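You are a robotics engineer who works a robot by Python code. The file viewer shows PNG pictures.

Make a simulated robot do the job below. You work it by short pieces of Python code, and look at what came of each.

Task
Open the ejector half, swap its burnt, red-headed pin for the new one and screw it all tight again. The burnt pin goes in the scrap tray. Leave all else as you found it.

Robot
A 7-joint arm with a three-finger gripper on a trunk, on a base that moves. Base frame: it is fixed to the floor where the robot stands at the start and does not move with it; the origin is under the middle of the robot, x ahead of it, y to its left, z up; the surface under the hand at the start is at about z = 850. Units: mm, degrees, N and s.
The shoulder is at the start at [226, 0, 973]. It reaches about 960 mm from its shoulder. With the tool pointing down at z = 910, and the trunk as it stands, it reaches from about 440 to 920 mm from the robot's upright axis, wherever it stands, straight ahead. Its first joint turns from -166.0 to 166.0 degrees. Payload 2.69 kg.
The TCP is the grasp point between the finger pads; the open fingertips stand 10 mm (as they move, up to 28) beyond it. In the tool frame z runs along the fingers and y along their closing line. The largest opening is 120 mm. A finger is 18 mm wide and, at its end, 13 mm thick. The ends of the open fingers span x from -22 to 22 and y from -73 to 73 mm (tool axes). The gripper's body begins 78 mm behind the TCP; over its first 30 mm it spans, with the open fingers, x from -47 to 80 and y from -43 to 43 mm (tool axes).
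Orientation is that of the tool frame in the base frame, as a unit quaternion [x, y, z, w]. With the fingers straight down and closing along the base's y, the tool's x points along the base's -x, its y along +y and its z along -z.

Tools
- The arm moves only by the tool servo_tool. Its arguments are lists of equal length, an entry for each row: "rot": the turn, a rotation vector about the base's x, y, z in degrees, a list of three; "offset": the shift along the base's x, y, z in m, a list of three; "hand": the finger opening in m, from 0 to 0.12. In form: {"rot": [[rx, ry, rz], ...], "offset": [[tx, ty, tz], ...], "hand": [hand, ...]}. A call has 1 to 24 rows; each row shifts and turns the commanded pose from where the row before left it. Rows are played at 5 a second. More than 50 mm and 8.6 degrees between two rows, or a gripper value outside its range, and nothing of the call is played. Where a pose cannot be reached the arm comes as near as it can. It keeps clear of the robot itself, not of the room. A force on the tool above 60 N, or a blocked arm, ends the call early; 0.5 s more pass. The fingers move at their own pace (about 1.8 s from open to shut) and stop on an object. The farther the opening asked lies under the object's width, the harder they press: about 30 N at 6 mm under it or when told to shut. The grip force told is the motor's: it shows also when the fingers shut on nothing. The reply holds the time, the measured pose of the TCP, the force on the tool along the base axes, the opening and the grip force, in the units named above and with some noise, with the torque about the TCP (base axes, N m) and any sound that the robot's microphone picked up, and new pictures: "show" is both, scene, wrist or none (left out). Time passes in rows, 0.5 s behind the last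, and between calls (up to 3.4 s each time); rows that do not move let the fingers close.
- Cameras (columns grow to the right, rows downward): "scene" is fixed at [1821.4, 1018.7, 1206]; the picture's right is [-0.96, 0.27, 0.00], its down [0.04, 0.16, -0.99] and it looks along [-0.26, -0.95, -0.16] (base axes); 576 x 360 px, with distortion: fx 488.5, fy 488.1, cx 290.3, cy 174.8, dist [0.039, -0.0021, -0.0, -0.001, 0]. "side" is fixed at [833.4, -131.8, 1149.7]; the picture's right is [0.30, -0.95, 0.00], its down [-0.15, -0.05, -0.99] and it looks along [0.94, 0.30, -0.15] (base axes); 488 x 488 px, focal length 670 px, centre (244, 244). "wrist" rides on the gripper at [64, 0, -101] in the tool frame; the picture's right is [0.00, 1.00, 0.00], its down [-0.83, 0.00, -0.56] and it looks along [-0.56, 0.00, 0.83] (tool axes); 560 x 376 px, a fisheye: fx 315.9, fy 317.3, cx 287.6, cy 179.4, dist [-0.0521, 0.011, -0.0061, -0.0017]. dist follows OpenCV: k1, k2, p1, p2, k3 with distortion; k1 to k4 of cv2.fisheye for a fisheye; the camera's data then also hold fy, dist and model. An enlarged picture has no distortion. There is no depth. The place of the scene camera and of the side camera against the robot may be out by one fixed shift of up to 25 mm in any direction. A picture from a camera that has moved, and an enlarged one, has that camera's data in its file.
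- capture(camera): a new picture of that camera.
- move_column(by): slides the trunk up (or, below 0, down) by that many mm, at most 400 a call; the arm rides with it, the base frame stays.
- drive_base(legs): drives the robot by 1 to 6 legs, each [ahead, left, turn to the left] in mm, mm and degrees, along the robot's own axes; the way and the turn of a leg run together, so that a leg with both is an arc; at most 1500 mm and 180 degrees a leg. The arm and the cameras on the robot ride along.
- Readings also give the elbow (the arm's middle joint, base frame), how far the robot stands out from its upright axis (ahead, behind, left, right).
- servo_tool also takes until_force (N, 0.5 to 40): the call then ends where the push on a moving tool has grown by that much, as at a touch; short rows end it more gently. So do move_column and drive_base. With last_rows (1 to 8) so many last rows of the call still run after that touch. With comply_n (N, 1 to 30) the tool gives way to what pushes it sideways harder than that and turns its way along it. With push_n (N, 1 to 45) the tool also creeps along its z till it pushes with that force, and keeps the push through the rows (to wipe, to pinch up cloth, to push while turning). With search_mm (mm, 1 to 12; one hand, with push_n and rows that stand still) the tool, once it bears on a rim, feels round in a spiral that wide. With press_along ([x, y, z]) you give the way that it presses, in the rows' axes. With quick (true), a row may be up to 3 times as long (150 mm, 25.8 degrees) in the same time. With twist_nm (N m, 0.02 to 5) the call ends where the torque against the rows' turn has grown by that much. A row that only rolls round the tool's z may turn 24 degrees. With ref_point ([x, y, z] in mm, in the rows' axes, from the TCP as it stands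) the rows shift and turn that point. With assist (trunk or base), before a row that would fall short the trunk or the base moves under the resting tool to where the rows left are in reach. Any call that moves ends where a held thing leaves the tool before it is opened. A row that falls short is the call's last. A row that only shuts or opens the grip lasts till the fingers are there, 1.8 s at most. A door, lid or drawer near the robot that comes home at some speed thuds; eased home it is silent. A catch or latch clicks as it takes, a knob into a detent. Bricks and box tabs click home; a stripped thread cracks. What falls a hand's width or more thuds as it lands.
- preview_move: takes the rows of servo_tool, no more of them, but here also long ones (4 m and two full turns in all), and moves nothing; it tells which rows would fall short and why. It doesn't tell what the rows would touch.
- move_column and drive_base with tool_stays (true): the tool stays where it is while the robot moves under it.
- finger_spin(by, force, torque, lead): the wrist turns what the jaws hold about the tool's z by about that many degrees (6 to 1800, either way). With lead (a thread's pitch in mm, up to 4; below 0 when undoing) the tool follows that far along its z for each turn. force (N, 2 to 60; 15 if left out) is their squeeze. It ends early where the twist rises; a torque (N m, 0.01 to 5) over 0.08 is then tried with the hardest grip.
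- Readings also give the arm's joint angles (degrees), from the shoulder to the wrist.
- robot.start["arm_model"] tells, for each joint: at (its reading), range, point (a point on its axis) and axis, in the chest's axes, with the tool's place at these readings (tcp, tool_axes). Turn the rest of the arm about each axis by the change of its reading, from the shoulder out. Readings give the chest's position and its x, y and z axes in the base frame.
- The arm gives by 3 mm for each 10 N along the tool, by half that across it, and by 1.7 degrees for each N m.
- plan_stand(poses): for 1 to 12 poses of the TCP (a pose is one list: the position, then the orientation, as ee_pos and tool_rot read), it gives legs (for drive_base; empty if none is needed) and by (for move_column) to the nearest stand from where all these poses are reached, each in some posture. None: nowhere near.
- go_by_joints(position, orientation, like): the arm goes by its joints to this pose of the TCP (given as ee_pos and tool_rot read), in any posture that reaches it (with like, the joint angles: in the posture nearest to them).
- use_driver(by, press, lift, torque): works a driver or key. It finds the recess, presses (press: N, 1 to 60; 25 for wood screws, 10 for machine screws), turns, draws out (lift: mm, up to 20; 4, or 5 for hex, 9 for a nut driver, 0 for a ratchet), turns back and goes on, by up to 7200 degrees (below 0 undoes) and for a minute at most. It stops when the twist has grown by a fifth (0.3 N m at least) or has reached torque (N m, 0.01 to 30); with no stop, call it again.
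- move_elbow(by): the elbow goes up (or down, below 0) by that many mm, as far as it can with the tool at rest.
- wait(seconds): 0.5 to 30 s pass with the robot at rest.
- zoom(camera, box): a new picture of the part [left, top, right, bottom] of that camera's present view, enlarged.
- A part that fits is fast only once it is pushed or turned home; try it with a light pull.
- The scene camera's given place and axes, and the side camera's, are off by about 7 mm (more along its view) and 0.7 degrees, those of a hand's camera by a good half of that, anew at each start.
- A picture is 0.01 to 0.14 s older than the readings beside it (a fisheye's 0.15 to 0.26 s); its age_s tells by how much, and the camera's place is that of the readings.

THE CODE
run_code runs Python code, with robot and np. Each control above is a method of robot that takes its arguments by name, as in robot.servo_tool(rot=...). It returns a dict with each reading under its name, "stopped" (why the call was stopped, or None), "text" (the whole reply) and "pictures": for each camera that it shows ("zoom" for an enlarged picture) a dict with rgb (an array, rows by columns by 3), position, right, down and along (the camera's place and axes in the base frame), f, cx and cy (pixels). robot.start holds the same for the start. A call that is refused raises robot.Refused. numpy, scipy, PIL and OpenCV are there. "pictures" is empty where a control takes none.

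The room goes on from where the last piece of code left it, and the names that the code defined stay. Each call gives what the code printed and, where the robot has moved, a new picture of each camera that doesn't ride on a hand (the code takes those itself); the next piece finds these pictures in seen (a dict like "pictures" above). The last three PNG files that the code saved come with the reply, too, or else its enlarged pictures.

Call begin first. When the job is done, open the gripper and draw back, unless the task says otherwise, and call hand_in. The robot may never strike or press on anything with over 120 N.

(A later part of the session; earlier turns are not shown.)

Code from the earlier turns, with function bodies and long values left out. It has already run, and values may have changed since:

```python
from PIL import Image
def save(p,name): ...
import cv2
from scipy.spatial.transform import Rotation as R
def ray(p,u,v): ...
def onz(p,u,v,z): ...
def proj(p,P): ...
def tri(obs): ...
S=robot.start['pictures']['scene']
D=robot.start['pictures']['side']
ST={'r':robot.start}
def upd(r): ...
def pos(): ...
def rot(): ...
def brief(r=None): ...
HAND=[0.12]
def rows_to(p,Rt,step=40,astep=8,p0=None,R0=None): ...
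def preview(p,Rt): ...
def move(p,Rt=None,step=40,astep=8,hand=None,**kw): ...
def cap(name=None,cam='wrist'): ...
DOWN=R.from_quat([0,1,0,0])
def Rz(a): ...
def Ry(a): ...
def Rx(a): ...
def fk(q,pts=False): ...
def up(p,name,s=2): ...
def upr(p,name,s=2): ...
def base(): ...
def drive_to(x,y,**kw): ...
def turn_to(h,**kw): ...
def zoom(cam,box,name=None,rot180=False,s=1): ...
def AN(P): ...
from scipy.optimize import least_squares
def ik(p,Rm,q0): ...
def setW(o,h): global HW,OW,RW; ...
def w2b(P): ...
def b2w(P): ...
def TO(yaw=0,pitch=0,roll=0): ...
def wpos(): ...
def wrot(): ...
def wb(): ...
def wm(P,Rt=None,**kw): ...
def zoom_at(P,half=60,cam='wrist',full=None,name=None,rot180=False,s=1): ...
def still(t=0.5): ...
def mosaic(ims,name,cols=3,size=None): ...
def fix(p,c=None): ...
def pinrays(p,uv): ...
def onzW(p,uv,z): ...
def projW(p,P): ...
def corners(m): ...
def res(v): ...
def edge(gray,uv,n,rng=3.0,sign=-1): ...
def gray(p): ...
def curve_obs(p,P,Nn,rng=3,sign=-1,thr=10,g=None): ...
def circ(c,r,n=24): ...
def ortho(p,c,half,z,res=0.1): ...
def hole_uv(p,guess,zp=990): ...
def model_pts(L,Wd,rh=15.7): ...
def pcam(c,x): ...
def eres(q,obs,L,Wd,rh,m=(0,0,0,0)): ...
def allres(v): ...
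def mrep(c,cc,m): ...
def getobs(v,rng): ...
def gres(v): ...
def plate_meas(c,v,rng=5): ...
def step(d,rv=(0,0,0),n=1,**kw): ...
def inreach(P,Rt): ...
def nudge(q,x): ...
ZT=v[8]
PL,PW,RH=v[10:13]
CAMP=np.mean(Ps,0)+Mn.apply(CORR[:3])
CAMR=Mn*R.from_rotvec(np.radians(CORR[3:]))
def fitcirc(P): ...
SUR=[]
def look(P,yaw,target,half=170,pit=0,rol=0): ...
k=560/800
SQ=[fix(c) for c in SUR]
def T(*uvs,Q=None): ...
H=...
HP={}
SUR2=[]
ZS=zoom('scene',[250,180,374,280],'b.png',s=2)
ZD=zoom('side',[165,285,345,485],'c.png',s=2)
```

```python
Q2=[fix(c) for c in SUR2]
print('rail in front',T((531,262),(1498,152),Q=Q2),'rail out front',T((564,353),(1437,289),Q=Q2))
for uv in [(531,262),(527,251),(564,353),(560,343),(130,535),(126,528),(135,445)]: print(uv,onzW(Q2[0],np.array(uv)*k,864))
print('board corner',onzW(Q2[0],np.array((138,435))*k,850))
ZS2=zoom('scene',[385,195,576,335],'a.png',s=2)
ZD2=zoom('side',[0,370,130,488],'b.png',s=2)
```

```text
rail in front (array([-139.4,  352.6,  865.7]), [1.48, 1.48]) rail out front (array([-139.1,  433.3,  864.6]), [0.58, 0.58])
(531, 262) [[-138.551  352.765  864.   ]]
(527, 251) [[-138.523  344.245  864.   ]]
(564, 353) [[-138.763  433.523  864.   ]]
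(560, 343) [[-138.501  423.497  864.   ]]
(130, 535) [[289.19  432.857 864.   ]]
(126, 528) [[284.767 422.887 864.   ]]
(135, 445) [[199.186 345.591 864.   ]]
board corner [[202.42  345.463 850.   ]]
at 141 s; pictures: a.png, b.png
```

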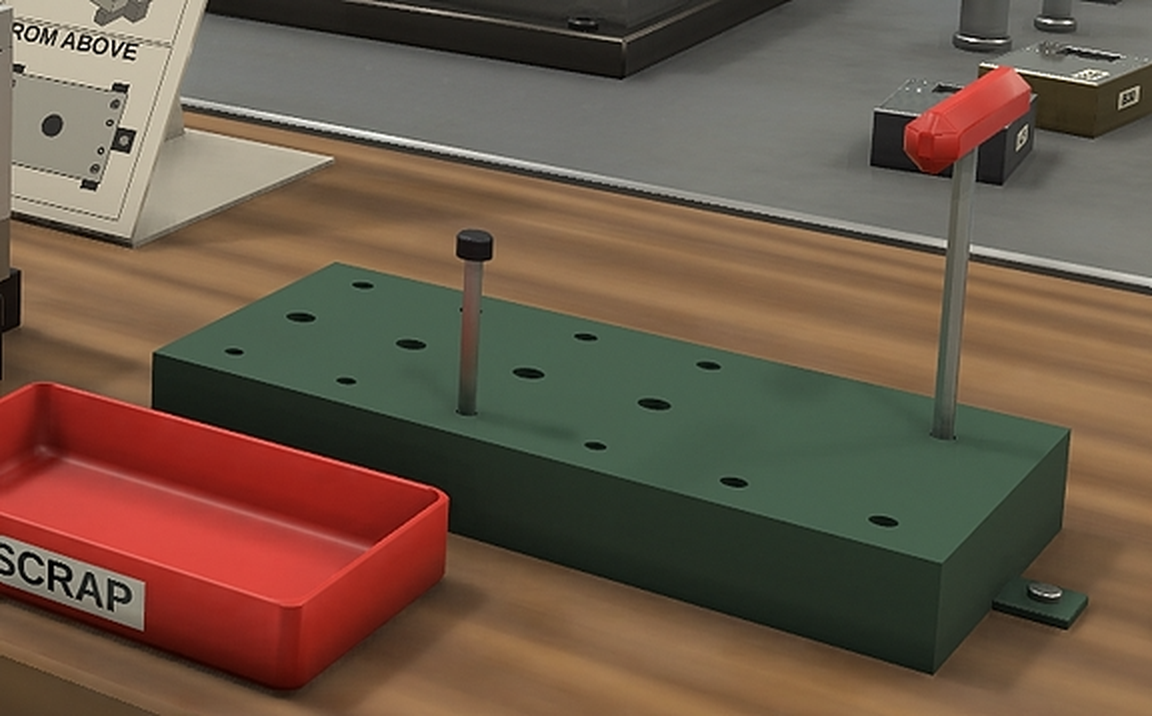

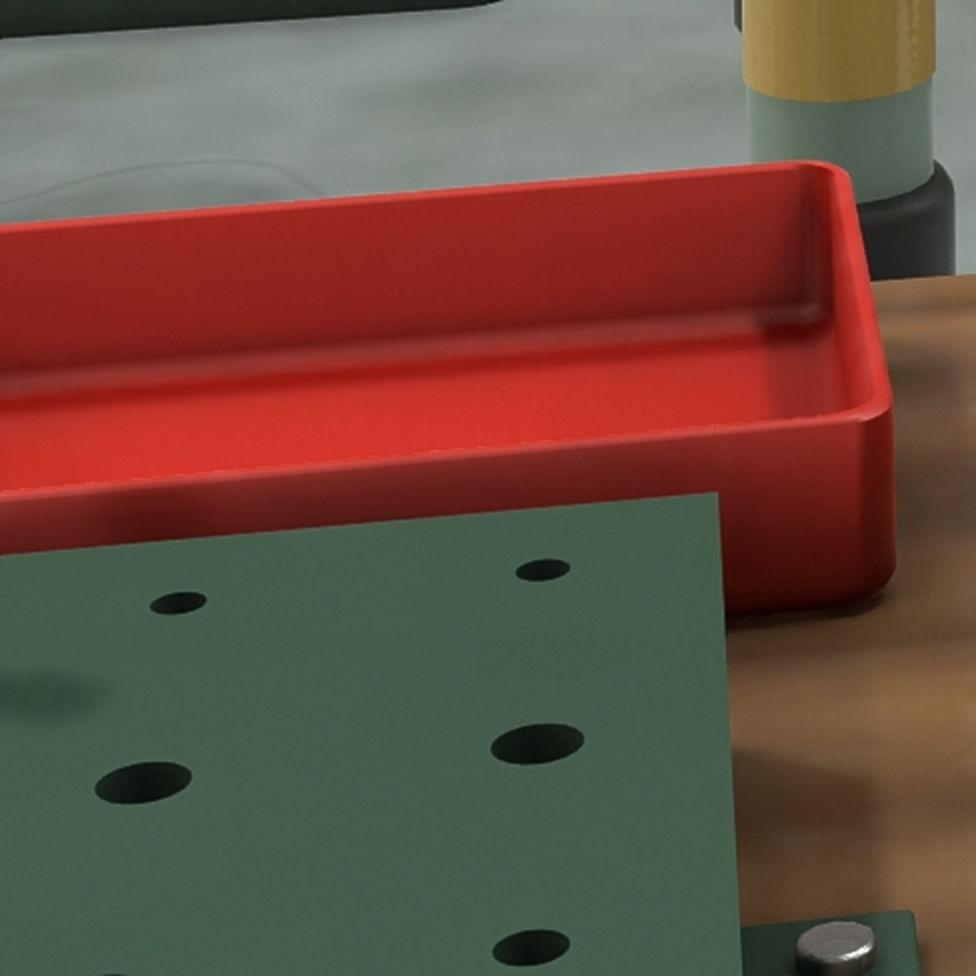

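```python
ZB=885.0
GX=dict(f=20.2,m=70.2,b=120.1);GY=[-227.5,-272.4,-317.3,-362.2,-407.2,-452.1]
def HOLE(n): return np.array([GX[n[0]],GY[int(n[1])],ZB])
a,b=PW/2,PL/2
sp=[((-a,b,0),(194,95)),((-a,-b,0),(694,194)),((a,-b,0),(963,116)),((-a,b,1),(197,148)),((-a,-b,1),(694,253)),((a,-b,1),(961,172)),((-a,b,2),(200,376)),((-a,-b,2),(694,514)),((a,-b,2),(957,408)),((-a,b,3),(202,457)),((-a,-b,3),(693,604)),((0,0,0),(569,104)),((-19.9,-84.2,0),(752,158)),((19.9,-84.2,0),(838,134)),((-19.9,84.2,0),(322,78)),((19.9,84.2,0),(411,58))]
dp=[((-a,-b,0),(174,86)),((a,-b,0),(276,237)),((-a,-b,1),(174,160)),((a,-b,1),(276,321)),((a,-b,2),(276,680)),((a,-b,3),(277,809)),((0,0,0),(667,130)),((-19.9,-84.2,0),(266,128))]
sb=dict(f0=(234,352),f1=(346,381),f3=(595,446),f4=(734,482),f5=(883,521),m0=(301,317),m1=(411,344),m2=(528,373),m3=(654,404),b0=(363,285),b2=(586,337),b3=(708,366))
db=dict(f0=(543,570),f1=(178,603),m0=(537,744),m1=(143,783),b0=(531,947))
def fres(u):
    zs=[ZT,*u[12:15]];o=[]
    for Z,Z2,pts,bl,c in((ZS,ZS2,sp,sb,u[:6]),(ZD,ZD2,dp,db,u[6:12])):
        o+=[projW(fix(Z,c),[P[0],P[1],zs[P[2]]])[0]-(np.array(uv)/2-.25) for P,uv in pts]
        o+=[(projW(fix(Z2,c),HOLE(n_)+[u[15],u[16],u[17]])[0]-(np.array(uv)/2-.25)) for n_,uv in bl.items()]
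    return np.r_[np.concatenate(o),u[15:18]*0.5]
s=least_squares(fres,np.r_[np.zeros(12),974,900,875,0,0,0]);print(s.x,np.std(s.fun));CS,CD=s.x[:6],s.x[6:12]
def onx(p,u,v,axis,val):
    o,d=ray(p,u,v);o=b2w(o);d=RW.inv().apply(d);return o+d*(val-o[axis])/d[axis]
qs,qd=fix(ZS,CS),fix(ZD,CD)
print('spacer inner',onx(qs,616/2,237/2,0,-a),onx(qs,255/2,160/2,0,-a),onx(qd,414/2,312/2,0,a))
for xx in (45,50,55): print(xx,[onx(qs,u/2,v/2,0,-xx).round(1) for u,v in[(299,191),(300,235),(301,261)]],[onx(qd,u/2,v/2,0,xx).round(1) for u,v in[(445,340),(445,407),(445,451)]])
q=fix(ZS2,CS)
print('pin',[onx(q,u/2,v/2,1,-317.3).round(1) for u,v in [(475,235),(475,257),(456,247),(494,247),(462,330),(479,330)]])
print('key',[onx(q,u/2,v/2,1,-444.4).round(1) for u,v in [(963,160),(943,437),(920,143),(935,114),(935,173),(1007,68)]])
print([onzW(q,np.array(uv)/2,ZB).round(1) for uv in [(225,352),(244,352),(286,317),(316,317),(352,285),(374,285),(720,482),(748,482)]])
```

```text
[ -1.258 -11.783  15.27   -0.66   -0.12    0.661   2.963 -13.393  -4.394   0.456  -0.119  -0.349 973.477 901.146 874.872  -0.358   0.767   0.718] 0.2831642776914193
spacer inner [-62.522 -70.505 973.609] [-62.522  71.003 973.583] [ 62.522 -70.339 973.406]
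45 [array([-45. ,  70.2, 960.9]), array([-45. ,  70.1, 947.1]), array([-45. ,  69.9, 938.9])] [array([ 45. , -59.8, 961.6]), array([ 45. , -59.8, 947.7]), array([ 45. , -59.7, 938.5])]
50 [array([-50. ,  65.1, 962.6]), array([-50. ,  65. , 948.9]), array([-50. ,  64.8, 940.8])] [array([ 50. , -61.1, 963.2]), array([ 50. , -61. , 949.4]), array([ 50. , -60.9, 940.3])]
55 [array([-55. ,  60.1, 964.3]), array([-55. ,  60. , 950.7]), array([-55. ,  59.7, 942.7])] [array([ 55. , -62.3, 964.9]), array([ 55. , -62.2, 951.2]), array([ 55. , -62.2, 942.2])]
pin [array([  18.4, -317.3,  949.7]), array([  19.2, -317.3,  941.7]), array([   4. , -317.3,  949. ]), array([  34.1, -317.3,  941.6]), array([  11.8, -317.3,  917.7]), array([  25.3, -317.3,  914. ])]
key [array([ 100.8, -444.4,  982.1]), array([ 104.7, -444.4,  885.2]), array([  52.1, -444.4,  998.2]), array([  65.5, -444.4, 1004.8]), array([  70.7, -444.4,  984.4]), array([ 143.9, -444.4, 1004.9])]
[array([[  18.7, -223.8,  885. ]]), array([[  23.3, -229.1,  885. ]]), array([[  67.8, -221.9,  885. ]]), array([[  75.3, -230.5,  885. ]]), array([[ 118.8, -223. ,  885. ]]), array([[ 124.5, -229.5,  885. ]]), array([[  18.4, -402.7,  885. ]]), array([[  24.3, -409.4,  885. ]])]
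at 141 s; pictures: none, as the robot has not moved
```

```python
def line(p0,p1,nrm,n=20,sign=-1):
    p0=np.array(p0,float);p1=np.array(p1,float);t=np.linspace(0,1,n)[:,None]
    return dict(k='l',P=p0+t*(p1-p0),N=np.tile(np.array(nrm,float),(n,1)),sign=sign)
def hole(c,r,n=16,sign=-1):
    P,Nn=circ(c,r,n);return dict(k='c',P=P,N=-Nn,c=np.array(c,float),r=r,sign=sign)
def M_top(z=None):
    z=ZT if z is None else z
    a,b=PW/2,PL/2
    return [line([-a,-70,z],[-a,70,z],[-1,0,0]),line([a,-70,z],[a,70,z],[1,0,0]),line([-32,-b,z],[32,-b,z],[0,-1,0],12),line([-32,b,z],[32,b,z],[0,1,0],12),hole([0,0,z],RH,30)]+[hole([sx*19.9,sy*84.16,z],4.38) for sx in(-1,1) for sy in(-1,1)]
HR={'f0':3.45,'f1':3.45,'f3':3.45,'f4':4.4,'f5':4.4,**{f'm{i}':5.5 for i in range(4)},**{f'b{i}':4.4 for i in range(4)}}
def M_block(skip=()):
    return [hole(HOLE(n_),r) for n_,r in HR.items() if n_ not in skip]
def mres(q,model,obs):
    out=[]
    for m,e in zip(model,obs):
        if len(e)==0: continue
        P=onzW(q,e,m['P'][0,2])
        out.append((P-m['P'][0])@m['N'][0] if m['k']=='l' else np.hypot(*(P-m['c'])[:,:2].T)-m['r'])
    return np.concatenate(out) if out else np.zeros(0)
def occl(p):
    # finger pads are purple, the body grey-green and near; mask purple only
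    im=np.asarray(p['rgb']).astype(float);m=(im[...,2]>im[...,1]+8)&(im[...,0]>im[...,1]+2)&(im.mean(2)>28)
    m=cv2.morphologyEx(m.astype('uint8'),cv2.MORPH_OPEN,np.ones((5,5)));return cv2.dilate(m,np.ones((13,13)))>0
def locate(pics,model,thr=6,show=None,rmm=(2.6,0.8),sp=0.8,sr=0.1):
    if isinstance(pics,dict): pics=[pics]
    Q0=[fix(p) for p in pics];x=np.zeros(6);G=[gray(p) for p in pics];OC=[occl(p) for p in pics]
    for rm in rmm:
        O=[]
        for q0,g,oc in zip(Q0,G,OC):
            q=nudge(q0,x);o=[]
            for m in model:
                sc=q['f']/np.linalg.norm(w2b(m['P'].mean(0))-q['position'])
                e=curve_obs(q,m['P'],m['N'],rng=max(1.5,rm*sc),sign=m['sign'],thr=thr,g=g)
                if len(e): e=e[~oc[e[:,1].round().astype(int),e[:,0].round().astype(int)]]
                o.append(e)
            O.append(o)
        def f(x): return np.r_[np.concatenate([mres(nudge(q0,x),model,o) for q0,o in zip(Q0,O)])/0.2,x[:3]/sp,x[3:]/sr]
        x=least_squares(f,x,loss='soft_l1',f_scale=2).x
        x=least_squares(f,x,loss='cauchy',f_scale=1.5).x
    e=f(x)[:-6]*0.2;Q=[nudge(q0,x) for q0 in Q0];q=Q[0]
    Rt=R.from_matrix(np.array([q['right'],q['down'],q['along']]).T)*CAMR.inv();tcp=b2w(q['position']-Rt.apply(CAMP))
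    if show:
        im=np.asarray(pics[0]['rgb']).astype('uint8').copy();im=cv2.resize(im,None,fx=2,fy=2,interpolation=cv2.INTER_CUBIC)
        for m in model:
            for u,v in projW(q,m['P']):
                if abs(u)<3000 and abs(v)<3000: cv2.circle(im,(int(u*2+1),int(v*2+1)),1,(255,255,0),-1)
        Image.fromarray(im[::-1,::-1]).save(show)
    return dict(q=q,Q=Q,x=x,tcp=tcp,R=RW.inv()*Rt,n=int((np.abs(e)<0.3).sum()),N=len(e),med=float(np.median(np.abs(e))) if len(e) else None)
def grip(g,n=1):
    HAND[0]=g/1000
    return upd(robot.servo_tool(rot=[[0,0,0]]*n,offset=[[0,0,0]]*n,hand=[g/1000]*n))
def fz(cam,P,half,name=None,s=1):
    c=CS if cam=='scene' else CD;p=fix(S if cam=='scene' else D,c)
    u,v=projW(p,P)[0];H,Wd=p['rgb'].shape[:2];hx=half*Wd/H
    u=np.clip(u,hx,Wd-hx);v=np.clip(v,half,H-half)
    return fix(zoom(cam,[u-hx,v-half,u+hx,v+half],name,s=s),c)
def draw(q,pts,col=(255,255,0),s=1,im=None):
    im=cv2.resize(np.asarray(q['rgb']).astype('uint8'),None,fx=s,fy=s,interpolation=cv2.INTER_CUBIC) if im is None else im
    for u,v in projW(q,pts):
        if abs(u)<5000 and abs(v)<5000: cv2.drawMarker(im,(int(round((u+.5)*s-.5)),int(round((v+.5)*s-.5))),col,cv2.MARKER_CROSS,9,1)
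    return im
wm([-30,150,1100],TO(45));wm([-30,-40,1060],TO(0));still()
ims=[];FP=[]
for g in (60,30,13,0):
    grip(g);still();c=zoom_at([0,0,ZT],185);Lc=locate(c,M_top());print(g,ST['r']['finger_gap'],Lc['tcp'],wpos(),Lc['n'],Lc['N'],Lc['med'])
    ax=[Lc['tcp']+Lc['R'].apply([0,0,t]) for t in (0,10,20,30)]
    qd=fz('side',Lc['tcp']-[0,0,5],45);qs=fz('scene',Lc['tcp']-[0,0,5],22)
    ims.append((draw(qd,ax),cv2.resize(draw(qs,ax)[:,108:468],(488,488)),cv2.resize(draw(Lc['q'],ax)[::-1,::-1],(488,488))))
mosaic([i[j] for j in range(3) for i in ims],'a.png',4)
```

```text
60 60.0 [ -30.866  -41.59  1060.625] [ -30.021  -42.16  1060.9  ] 100 109 0.07385431863515635
30 29.8 [ -30.838  -41.703 1060.553] [ -30.021  -42.16  1060.9  ] 97 100 0.07419181363288097
13 12.9 [ -30.869  -41.616 1060.688] [ -30.021  -42.16  1060.9  ] 107 113 0.0643854528112815
0 0.0 [ -30.889  -41.509 1060.8  ] [ -30.021  -42.16  1060.9  ] 124 133 0.06453830687095774
at 150 s; pictures: scene, side, a.png
```

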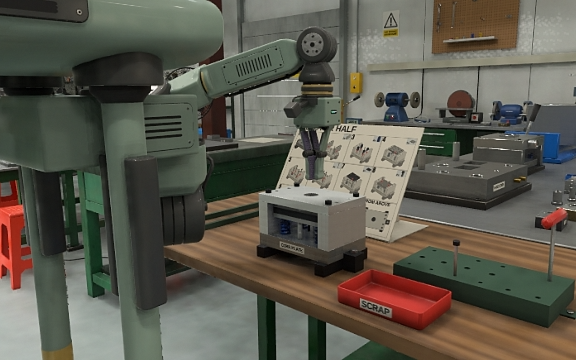

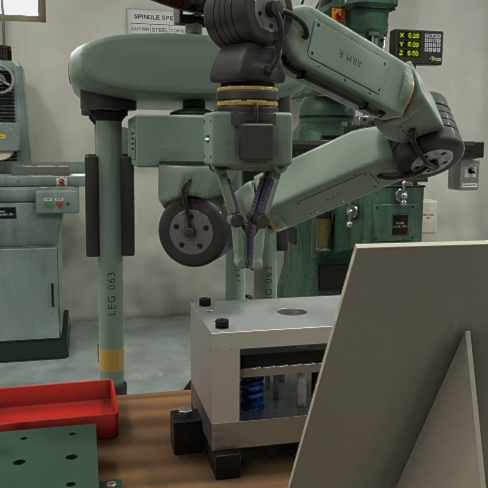

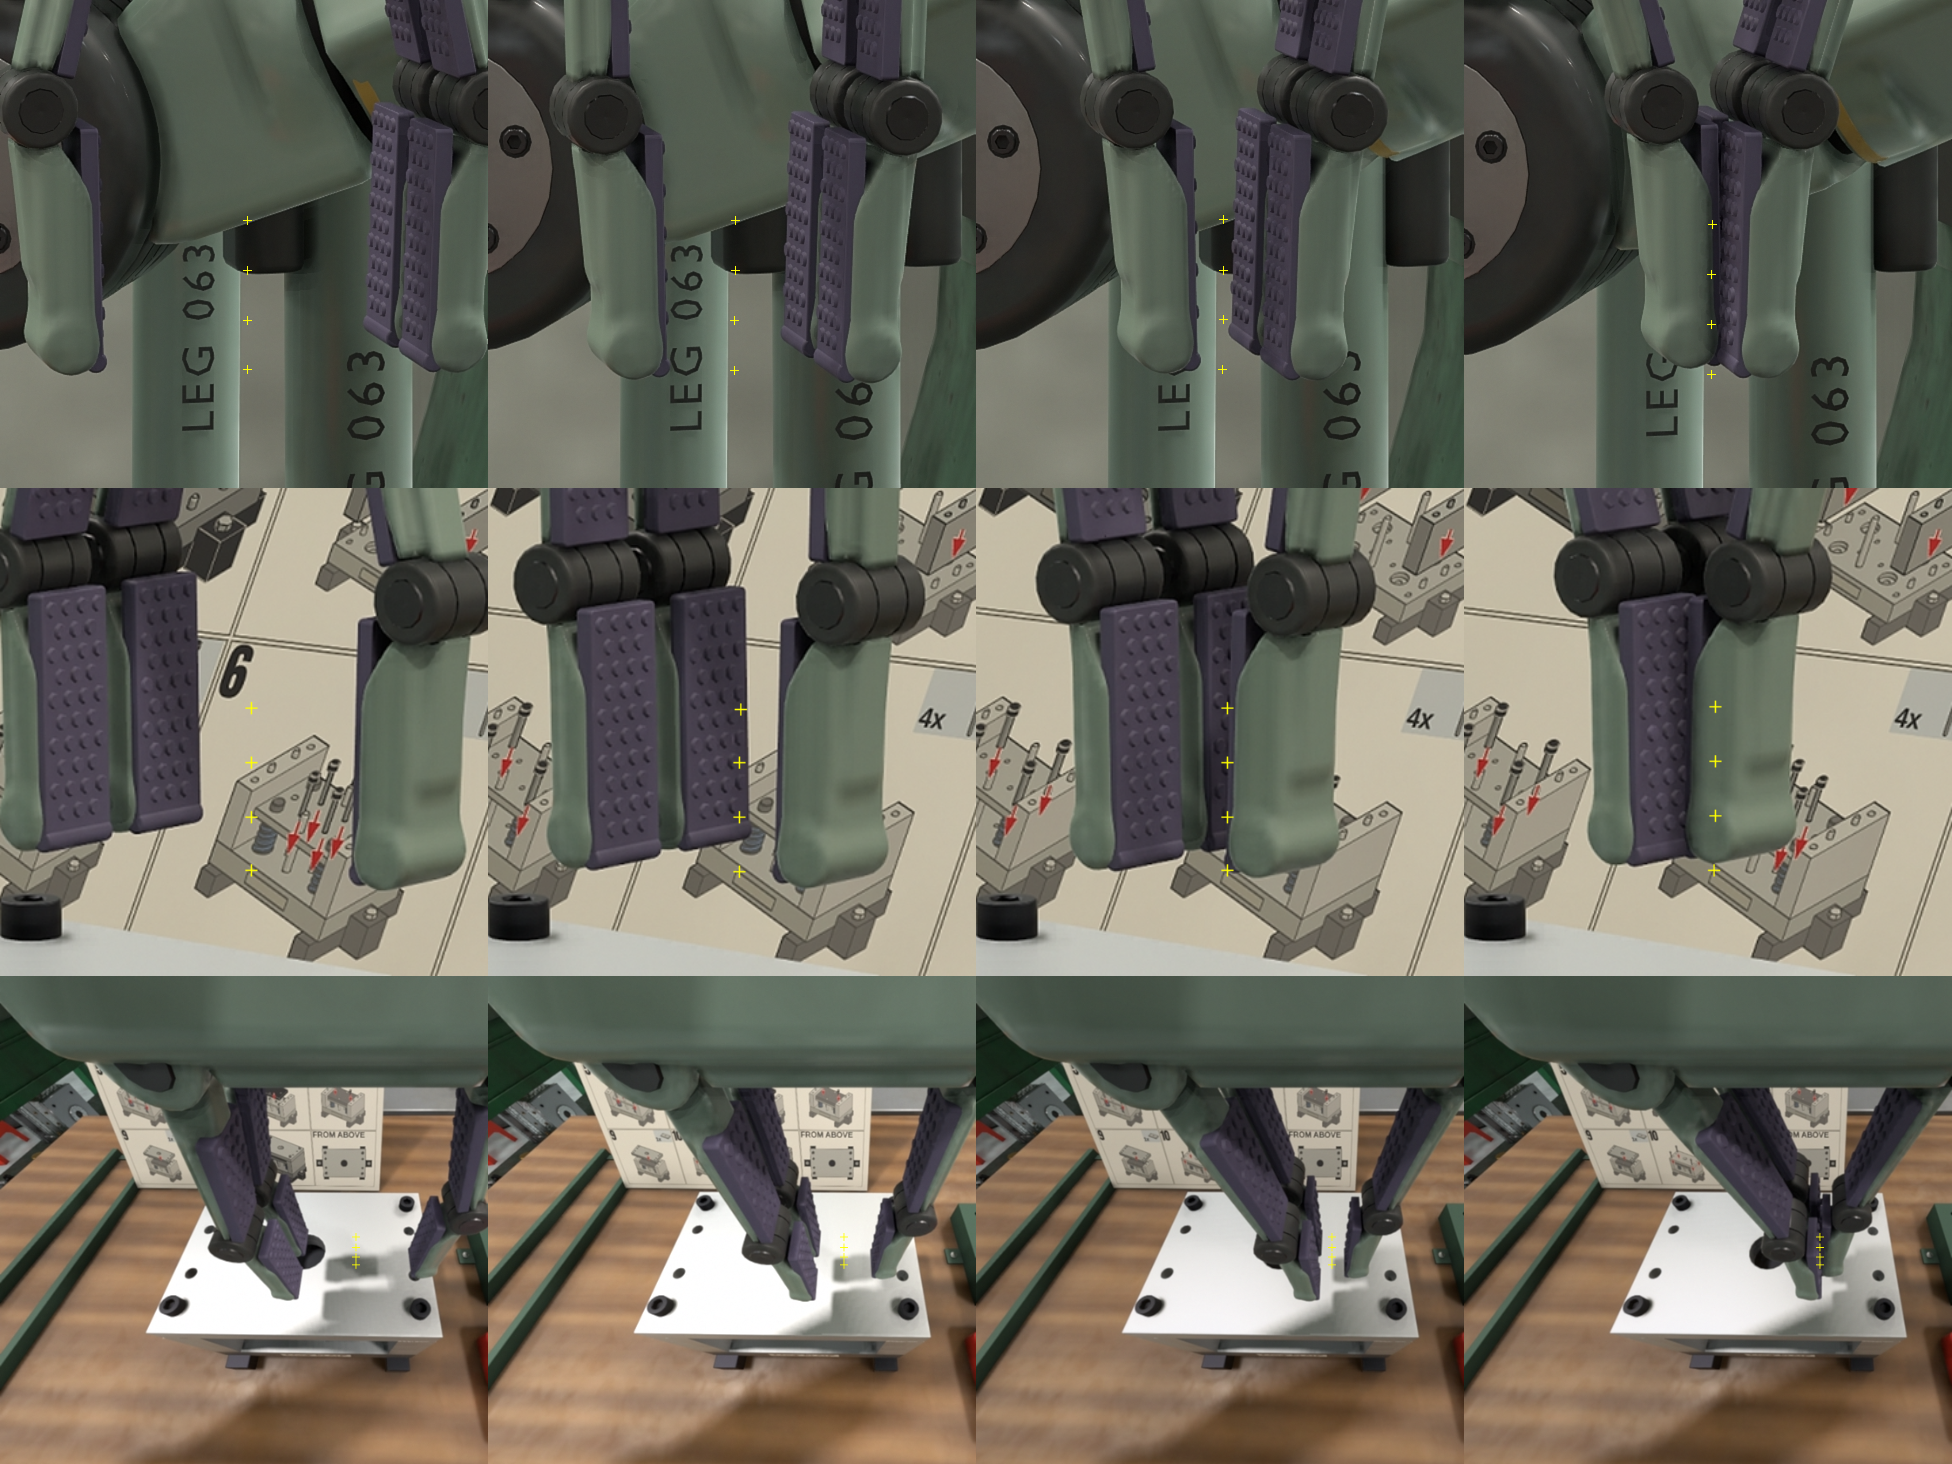

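```python
def lean(Rw):
    Rr=Rw*DOWN.inv();z=Rr.apply([0,0,1]);x=Rr.apply([1,0,0])
    return np.array([np.degrees(np.arctan2(x[1],x[0])),np.degrees(z[0]),np.degrees(z[1])])
def where(model,target=None,half=185,show=None,**kw):
    c=zoom_at(model[0]['P'].mean(0) if target is None else target,half);Lc=locate(c,model,show=show,**kw);Lc['pic']=c
    return Lc
def pw(Lc,tag=''): print(tag,'true',Lc['tcp'].round(2),lean(Lc['R']).round(2),'read',wpos().round(1),'fit',Lc['n'],Lc['N'],round(Lc['med'] or 0,2))
grip(14)
Lc=where(M_top(),[0,0,ZT]);pw(Lc);p0=Lc['tcp'];tot=np.zeros(3)
for d,n in [((0,0,30),10),((0,0,-30),10),((0,0,30),3),((0,0,-30),3),((0,0,-20),5),((0,0,20),5),((1,0,0),2),((0,1,0),2),((-1,-1,0),2),((0.4,0,0),1),((0,0.4,0),1),((2,0,0),1),((-2.4,-.4,0),1)]:
    step(d,n=n);tot+=d;Lc=where(M_top(),[0,0,ZT]);print(d,n,(Lc['tcp']-p0-tot).round(2),lean(Lc['R']).round(2),ST['r']['trunk travel left (down, up)'],ST['r']['joint angles'],base())
mosaic([Lc['pic']['rgb']],'a.png',1)
```

```text
true [ -30.87  -41.68 1060.69] [ 0.24  0.44 -0.19] read [ -30.   -42.2 1060.9] fit 115 122 0.06
(0, 0, 30) 10 [ 0.19  0.68 -5.35] [ 0.25  0.43 -0.13] [-613.0, 0.0] [-63.1, 112.5, 56.4, 113.5, 53.9, 108.7, 116.2] [2002.7  364.6 -149.1]
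(0, 0, -30) 10 [2.03 0.95 0.48] [ 0.3   0.45 -0.23] [-613.0, 0.0] [-63.6, 110.3, 59.3, 117.2, 56.5, 105.9, 115.5] [2002.7  364.6 -149.1]
(0, 0, 30) 3 [ 0.99  1.09 -6.62] [ 0.23  0.37 -0.1 ] [-613.0, 0.0] [-63.0, 112.3, 56.5, 113.7, 54.1, 108.7, 116.0] [2002.7  364.6 -149.1]
(0, 0, -30) 3 [ 0.38  0.2  -1.15] [ 0.27  0.46 -0.22] [-613.0, 0.0] [-63.9, 110.4, 59.2, 117.5, 56.3, 105.7, 115.5] [2002.7  364.6 -149.1]
(0, 0, -20) 5 [ 0.69  1.58 -0.86] [ 0.27  0.31 -0.22] [-613.0, 0.0] [-64.3, 108.7, 60.9, 119.7, 58.2, 104.2, 115.1] [2002.7  364.6 -149.1]
(0, 0, 20) 5 [ 1.6   0.95 -5.55] [ 0.27  0.32 -0.13] [-613.0, 0.0] [-63.7, 110.1, 59.1, 117.3, 56.5, 106.0, 115.5] [2002.7  364.6 -149.1]
(1, 0, 0) 2 [ 0.8   0.77 -2.71] [ 0.25  0.39 -0.2 ] [-613.0, 0.0] [-63.6, 110.1, 59.1, 117.2, 56.5, 106.0, 115.5] [2002.7  364.6 -149.1]
(0, 1, 0) 2 [ 1.6   0.57 -2.6 ] [ 0.23  0.47 -0.18] [-613.0, 0.0] [-63.6, 110.1, 59.1, 117.0, 56.5, 106.2, 115.7] [2002.7  364.6 -149.1]
(-1, -1, 0) 2 [ 2.56  1.41 -1.76] [ 0.25  0.45 -0.24] [-613.0, 0.0] [-63.6, 110.2, 59.0, 117.1, 56.5, 106.1, 115.5] [2002.7  364.6 -149.1]
(0.4, 0, 0) 1 [ 1.39  0.73 -1.74] [ 0.24  0.44 -0.23] [-613.0, 0.0] [-63.6, 110.2, 59.0, 117.1, 56.5, 106.1, 115.5] [2002.7  364.6 -149.1]
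(0, 0.4, 0) 1 [ 1.34  0.33 -1.76] [ 0.25  0.39 -0.24] [-613.0, 0.0] [-63.6, 110.1, 59.1, 117.2, 56.5, 106.1, 115.5] [2002.7  364.6 -149.1]
(2, 0, 0) 1 [-0.05  0.79 -2.64] [ 0.24  0.45 -0.21] [-613.0, 0.0] [-63.5, 110.1, 59.3, 117.0, 56.7, 106.1, 115.6] [2002.7  364.6 -149.1]
(-2.4, -0.4, 0) 1 [ 2.7   0.89 -2.8 ] [ 0.25  0.44 -0.26] [-613.0, 0.0] [-63.8, 110.0, 58.9, 117.4, 56.5, 106.1, 115.4] [2002.7  364.6 -149.1]
at 163 s; pictures: scene, side, a.png
```

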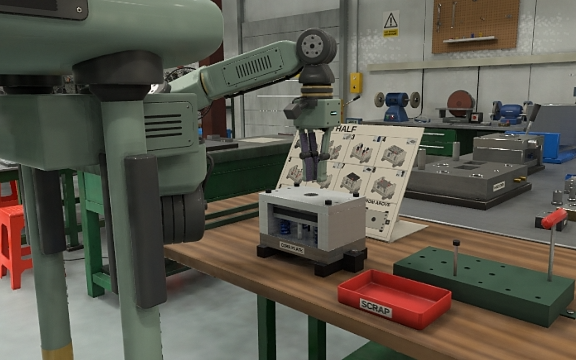

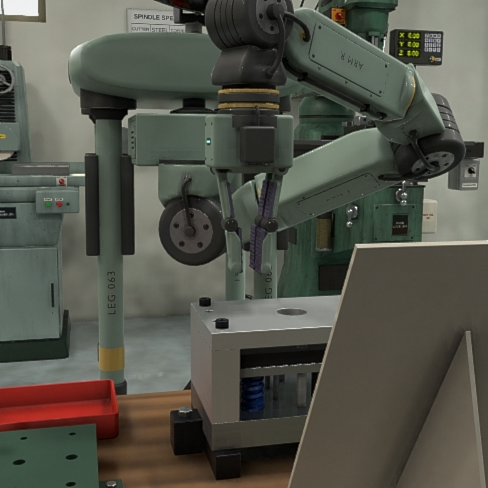

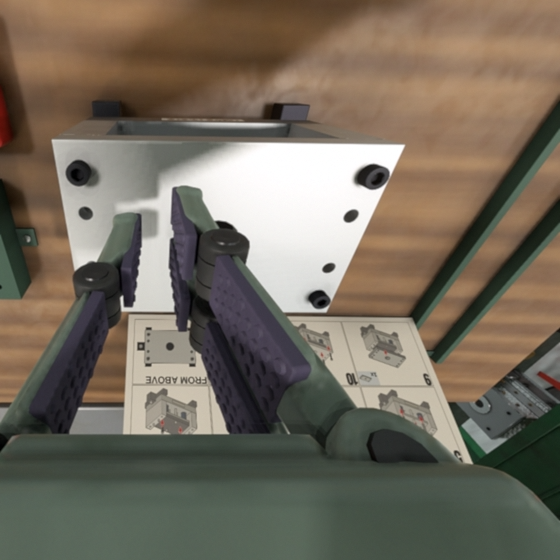

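```python
for d,n in [((0,0,30),5),((0,0,-30),5),((2,0,0),1),((0,2,0),1),((-2,-2,0),1)]:
    step(d,n=n);tot+=d;t0=ST['r']['t']
    for w in (0,0.5,1,2):
        if w: still(w)
        Lc=where(M_top(),[0,0,ZT]);print(d,round(ST['r']['t']-t0,1),(Lc['tcp']-p0-tot).round(2),(wpos()-p0-tot).round(2))
mosaic([Lc['pic']['rgb']],'a.png',1,(200,200))
```

```text
(0, 0, 30) 0.0 [ 0.28 -0.01 -6.48] [ 0.97 -1.25 -1.49]
(0, 0, 30) 0.5 [ 0.39  0.02 -2.18] [ 1.02 -1.16 -1.99]
(0, 0, 30) 1.5 [ 0.48  0.06 -2.3 ] [ 1.02 -1.16 -1.99]
(0, 0, 30) 3.5 [ 0.48  0.08 -2.29] [ 1.02 -1.16 -1.99]
(0, 0, -30) 0.0 [ 0.86  1.24 -0.5 ] [ 0.9   1.72 -5.09]
(0, 0, -30) 0.5 [ 0.66  1.54 -3.69] [ 0.76  1.69 -4.79]
(0, 0, -30) 1.5 [ 0.62  1.52 -3.58] [ 0.76  1.69 -4.79]
(0, 0, -30) 3.5 [ 0.62  1.48 -3.61] [ 0.76  1.69 -4.79]
(2, 0, 0) 0.0 [ 0.09  1.46 -3.52] [ 0.14  1.08 -3.89]
(2, 0, 0) 0.5 [ 0.74  1.35 -3.61] [ 0.14  1.08 -3.99]
(2, 0, 0) 1.5 [ 0.68  1.34 -3.59] [ 0.14  1.08 -3.99]
(2, 0, 0) 3.5 [ 0.66  1.37 -3.59] [ 0.06  1.13 -3.99]
(0, 2, 0) 0.0 [ 1.08 -0.38 -3.51] [ 2.69 -0.01 -3.99]
(0, 2, 0) 0.5 [ 1.53  1.43 -3.48] [ 2.72 -0.15 -3.99]
(0, 2, 0) 1.5 [ 1.56  1.41 -3.49] [ 2.72 -0.15 -3.99]
(0, 2, 0) 3.5 [ 1.55  1.43 -3.49] [ 2.72 -0.15 -3.99]
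(-2, -2, 0) 0.0 [ 3.17  3.2  -3.69] [ 1.36  1.32 -2.19]
(-2, -2, 0) 0.5 [ 1.25  1.48 -2.54] [ 1.41  1.41 -2.29]
(-2, -2, 0) 1.5 [ 1.26  1.52 -2.54] [ 1.41  1.41 -2.29]
(-2, -2, 0) 3.5 [ 1.27  1.49 -2.57] [ 1.41  1.41 -2.29]
at 185 s; pictures: scene, side, a.png
```

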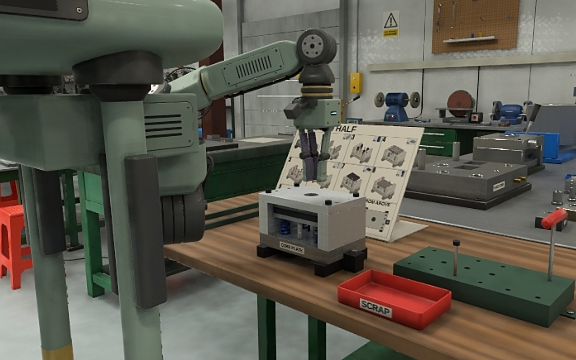

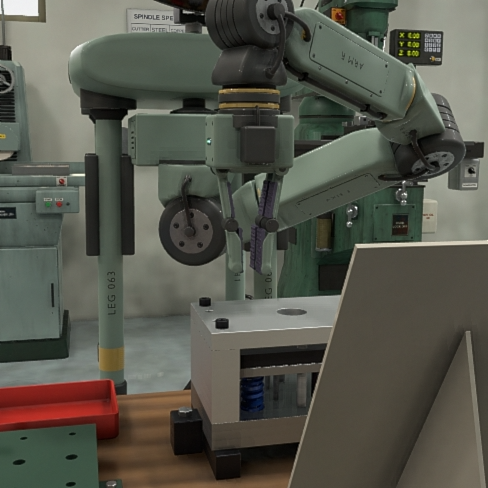

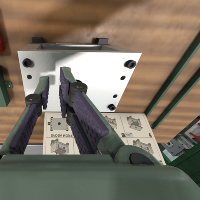

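```python
def Fw(r=None): return RW.inv().apply((r or ST['r'])['force'])
def Tw(r=None): return RW.inv().apply((r or ST['r'])['ft_torque'])
step((0,0,-30),n=3);still();pw(where(M_top(),[0,0,ZT]))
r=step((0,0,-14),n=14,until_force=3);print(r['text']);still(1);wb()
Lc=where(M_top(),[0,0,ZT]);pw(Lc)
fz('side',Lc['tcp']-[0,0,20],30,'a.png',s=1.5)
step((0,0,40),n=3);still()
```

```text
true [ -29.87  -42.48 1027.55] [ 0.25  0.35 -0.2 ] read [ -29.4  -43.5 1027.5] fit 103 108 0.06
t: 189.1
ee_pos: [1506.4, 80.0, 1019.5]
tool_rot: [0.962, 0.271, 0.005, 0.0]
force: [0.0, 0.0, 0.1]
ft_torque: [-0.03, 0.06, 0.01]
finger_gap: 14.0
gripper_force: 0.1
joint angles: [-64.4, 107.5, 62.6, 121.8, 59.8, 102.6, 114.4]
elbow: [1812.3, -91.2, 1157.0]
joints allow a turn about the tool's z of: [60.0, -60.0]
trunk travel left (down, up): [-613.0, 0.0]
robot x, y, heading: [2002.7, 364.6, -149.1]
stands out: [624.0, 306.0, 357.0, 306.0]
chest position: [1895.6, 300.1, 1035.7]
chest axes: [[-0.8572, -0.5149, 0.0], [0.5149, -0.8572, 0.0], [0.0, 0.0, 1.0]]
stopped in row 11: the force on the tool changed by as much as was asked; the commanded pose now lies on the row's line, as far along as the tool got
t 190.1 W [ -30.8  -43.9 1019.5] yaw/lean [ 0.2  0.6 -0.2] F [ 0.1  0.1 -0.1] T [-0.03 -0.01 -0.01] gap 14.0 gf 0.0 q [-64 108  63 122  60 103 114] stop None
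 true [ -30.86  -42.15 1019.16] [ 0.25  0.31 -0.19] read [ -30.8  -43.9 1019.5] fit 102 108 0.07
at 192 s; pictures: scene, side, a.png
```

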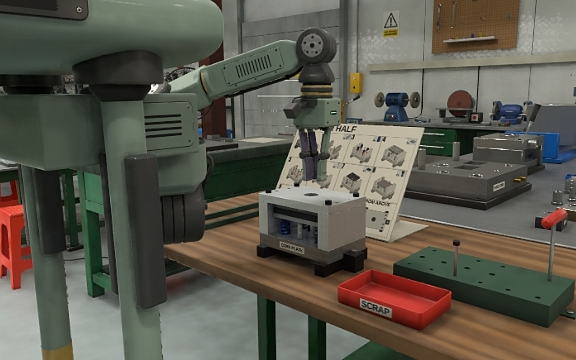

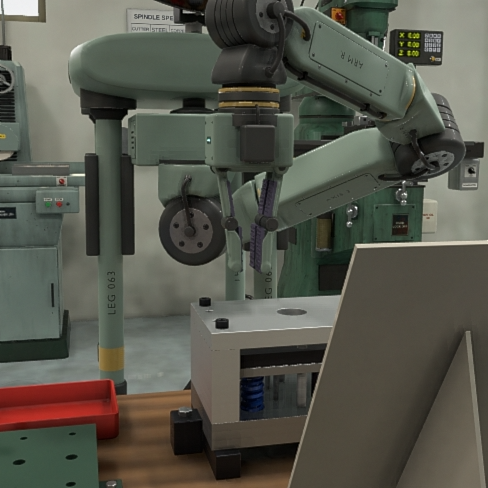

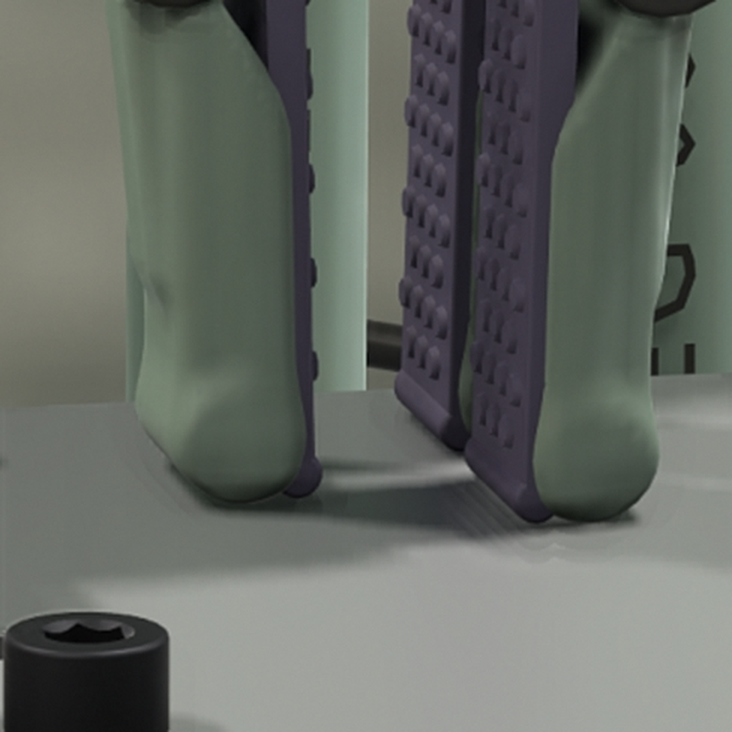

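```python
TIP=28.7
from scipy.optimize import minimize
def margin(rr,zz):
    p=np.array([100+rr,0,zz-1036.]);Rm=DOWN.as_matrix()
    q0,_=ik(p,Rm,np.array([-55,115,50,100,50,108,110.]))
    cons=[dict(type='eq',fun=lambda x:np.r_[(fk(x[:7])[0]-p)/10,20*R.from_matrix(fk(x[:7])[1]@Rm.T).as_rotvec()]),dict(type='ineq',fun=lambda x:np.array([124-x[1]-x[7],115-x[5]-x[7]]))]
    s=minimize(lambda x:-x[7],np.r_[q0,0],constraints=cons,method='SLSQP');return round(s.x[7],1)
for zz in (1120,1145,1160): print(zz,[(rr,margin(rr,zz)) for rr in (280,330,380,430,480,550)])
wm([0,-200,1090],TO(0));wm([30,-444,1075],TO(0),hand=0.05);still();wb()
Lc=where(M_block(),[80,-400,900],show='b.png');pw(Lc)
K1=Lc
zoom_at([105,-444,990],70,name='a.png',rot180=True,s=1.5)
```

```text
1120 [(280, np.float64(7.1)), (330, np.float64(6.7)), (380, np.float64(6.2)), (430, np.float64(5.8)), (480, np.float64(5.4)), (550, np.float64(4.8))]
1145 [(280, np.float64(5.0)), (330, np.float64(4.5)), (380, np.float64(4.1)), (430, np.float64(3.7)), (480, np.float64(3.2)), (550, np.float64(2.6))]
1160 [(280, np.float64(3.7)), (330, np.float64(3.2)), (380, np.float64(2.8)), (430, np.float64(2.4)), (480, np.float64(1.9)), (550, np.float64(1.2))]
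t 195.7 W [  35.4 -442.7 1071.5] yaw/lean [-0.3 -0.1  0.1] F [ 0.2 -0.   0.1] T [0.01 0.   0.01] gap 50.0 gf 0.0 q [  8 116  85  66  67 105 102] stop None
 true [  31.52 -442.15 1074.14] [-0.27 -0.75  0.43] read [  35.4 -442.7 1071.5] fit 59 160 0.4
at 196 s; pictures: scene, side, b.png, a.png
```

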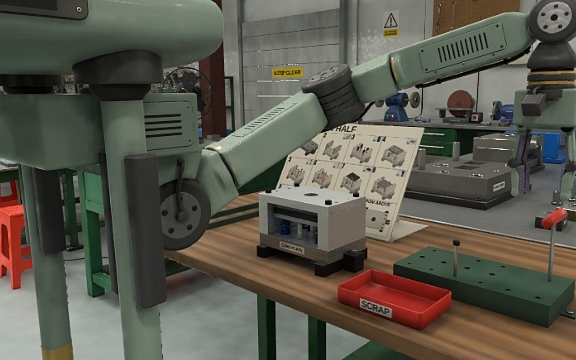

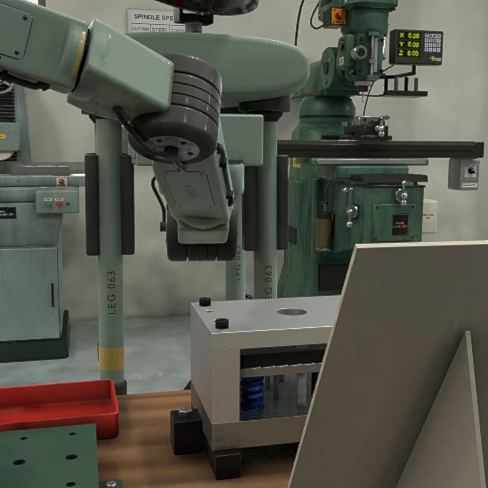

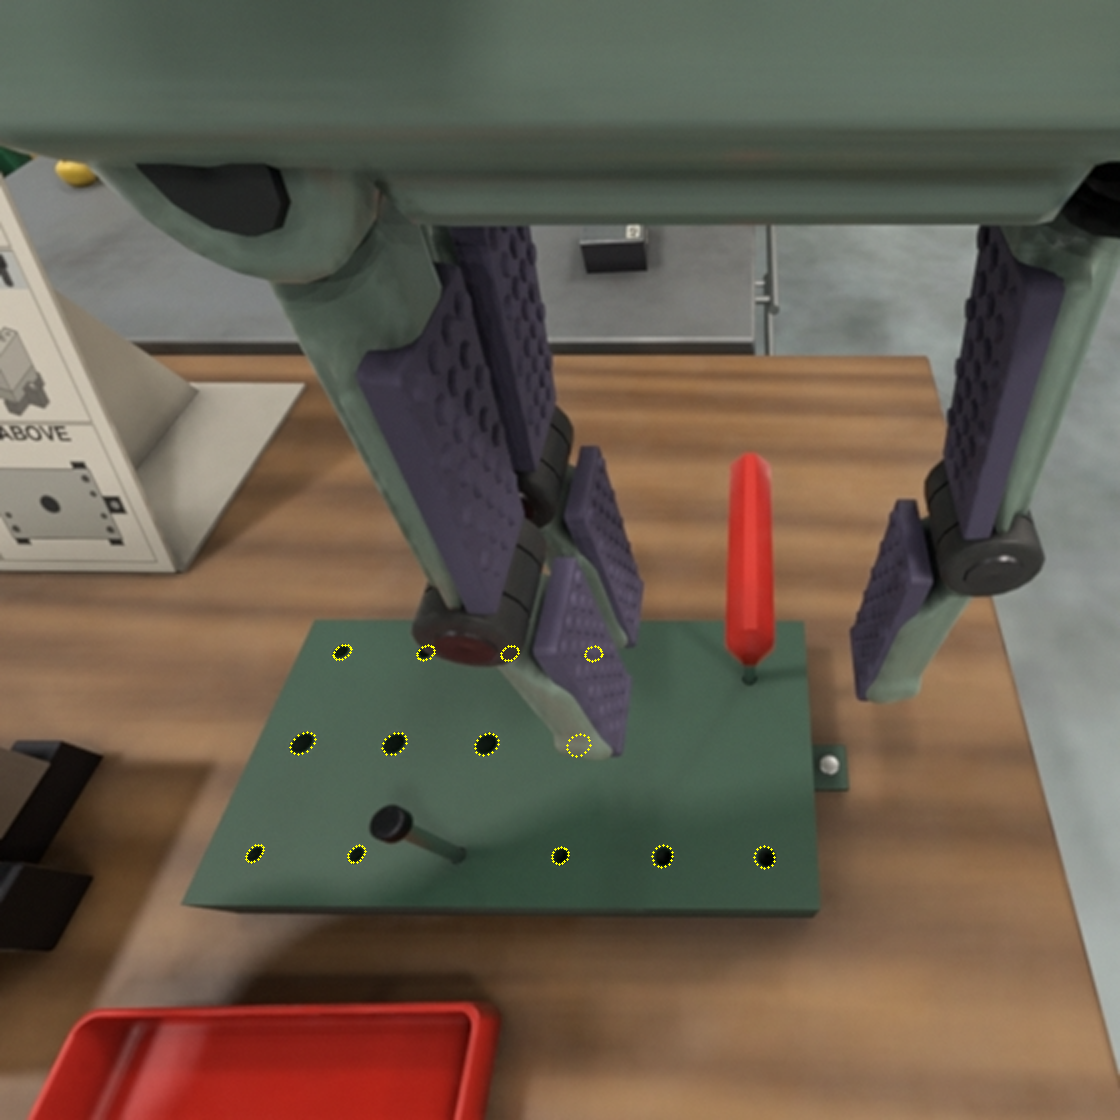

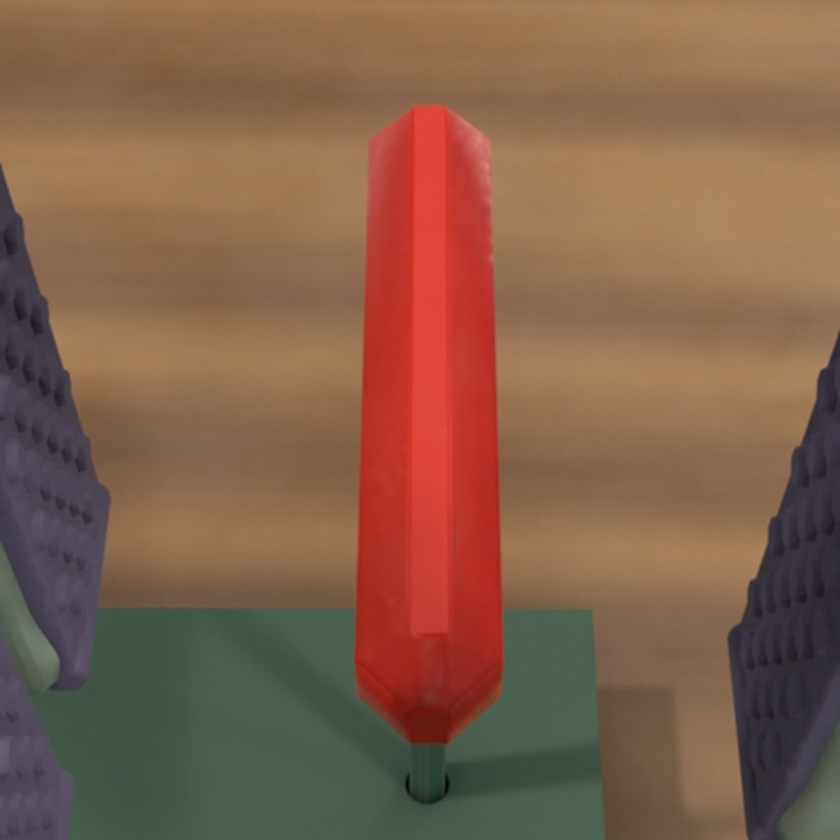

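```python
BP=SUR+[K1['pic']]
def circ_fit(q,c,r,rng=3,g=None):
    P,Nn=circ(c,r,24);e=curve_obs(q,P,-Nn,rng=rng,thr=5,g=g)
    if len(e)<18: return None
    return fitcirc(onzW(q,e,c[2]))
for p in BP:
    q=fix(p);g=gray(p);o=[]
    for n_,r in HR.items():
        f=circ_fit(q,HOLE(n_),r,g=g)
        if f and f[1]<0.25: o.append((n_,*(f[0]-[*HOLE(n_)[:2],0]).round(1)))
    print(' '.join(f'{a}:({b},{c},r{d})' for a,b,c,d in o))
```

```text
f0:(-0.2,0.6,r3.1) f1:(-0.2,0.4,r3.1) f3:(-0.1,0.3,r3.1) f4:(-0.2,0.3,r3.8) f5:(-0.2,0.3,r3.8) m0:(-0.2,0.5,r5.0) m1:(-0.3,0.4,r5.1) m2:(-0.1,0.3,r5.0) m3:(-0.3,0.2,r5.1) b0:(-0.3,0.5,r3.7) b1:(-0.2,0.4,r3.7) b2:(-0.3,0.3,r3.7) b3:(-0.3,0.3,r3.7)
f0:(0.3,-0.4,r3.1) f1:(0.2,-0.4,r3.1) f3:(0.2,-0.2,r3.0) f4:(0.2,-0.1,r3.7) f5:(0.1,0.1,r3.7) m0:(0.1,-0.4,r5.1) m1:(0.0,-0.4,r5.1) m2:(-0.0,-0.4,r5.1) m3:(0.0,-0.3,r5.0) b0:(0.0,-0.4,r3.8) b1:(-0.1,-0.4,r3.8) b2:(-0.1,-0.3,r3.8) b3:(-0.1,-0.2,r3.7)
f0:(0.2,0.3,r3.0) f3:(0.1,0.3,r3.2) f4:(0.0,0.3,r3.9) f5:(0.0,0.1,r3.9) m0:(0.1,0.3,r5.0) m1:(0.1,0.4,r5.0) m2:(0.1,0.3,r5.1) m3:(0.1,0.3,r5.1) b0:(0.2,0.4,r3.6) b1:(0.2,0.3,r3.7) b2:(0.2,0.3,r3.8) b3:(0.2,0.2,r3.8)
f0:(0.3,-0.2,r3.1) f1:(0.2,-0.1,r3.1) f3:(0.1,-0.2,r3.0) f4:(0.1,-0.1,r3.8) f5:(-0.0,-0.1,r3.8) m0:(0.1,-0.1,r5.1) m1:(0.0,-0.2,r5.1) m2:(-0.1,-0.2,r5.1) m3:(-0.1,-0.3,r5.1) b0:(0.1,-0.2,r3.9) b1:(0.0,-0.3,r3.9) b2:(-0.1,-0.3,r3.8) b3:(-0.1,-0.4,r3.9)
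f0:(-0.3,0.6,r3.2) f1:(-0.2,0.4,r3.2) f3:(-0.1,-0.2,r3.1) f4:(-0.1,-0.3,r3.8) f5:(-0.0,-0.5,r3.8) m0:(-0.2,0.6,r5.1) m1:(-0.2,0.3,r5.1) m2:(-0.1,0.1,r5.1) b0:(-0.0,0.5,r3.7)
at 196 s; pictures: none, as the robot has not moved
```

```python
HR={'f0':3.1,'f1':3.1,'f3':3.1,'f4':3.8,'f5':3.8,**{f'm{i}':5.07 for i in range(4)},**{f'b{i}':3.78 for i in range(4)}}
still();Lc=where(M_block(),[80,-400,900]);pw(Lc)
def sub(Lc,P,half,name=None,s=1.5):
    z=zoom_at(P,half,name=name,rot180=True,s=s)
    q=fix(z);q0=fix(Lc['pic'])
    for k_ in('position','right','down','along'): q[k_]=Lc['q'][k_]
    return q
def un(u,v,s=1.5): return np.array([559.5-((u+.5)/s-.5)-.5,559.5-((v+.5)/s-.5)-.5])
q=sub(Lc,[105,-444,990],70)
for uv,z in [((430,106),1005),((430,633),1005),((357,660),999),((503,660),999),((369,145),999),((490,145),999),((427,785),885)]: print(uv,onzW(q,un(*uv),z))
qs=fz('scene',[105,-444,970],40,'a.png',s=2)
```

```text
true [  33.69 -442.56 1072.23] [-0.29 -0.18  0.14] read [  35.5 -442.7 1071.5] fit 154 159 0.08
(430, 106) [[ 143.963 -444.532 1005.   ]]
(430, 633) [[  65.984 -444.53  1005.   ]]
(357, 660) [[  66.074 -436.727  999.   ]]
(503, 660) [[  66.132 -452.386  999.   ]]
(369, 145) [[ 143.012 -436.564  999.   ]]
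(490, 145) [[ 143.036 -452.421  999.   ]]
(427, 785) [[ 104.993 -444.58   885.   ]]
at 196 s; pictures: scene, side, a.png
```

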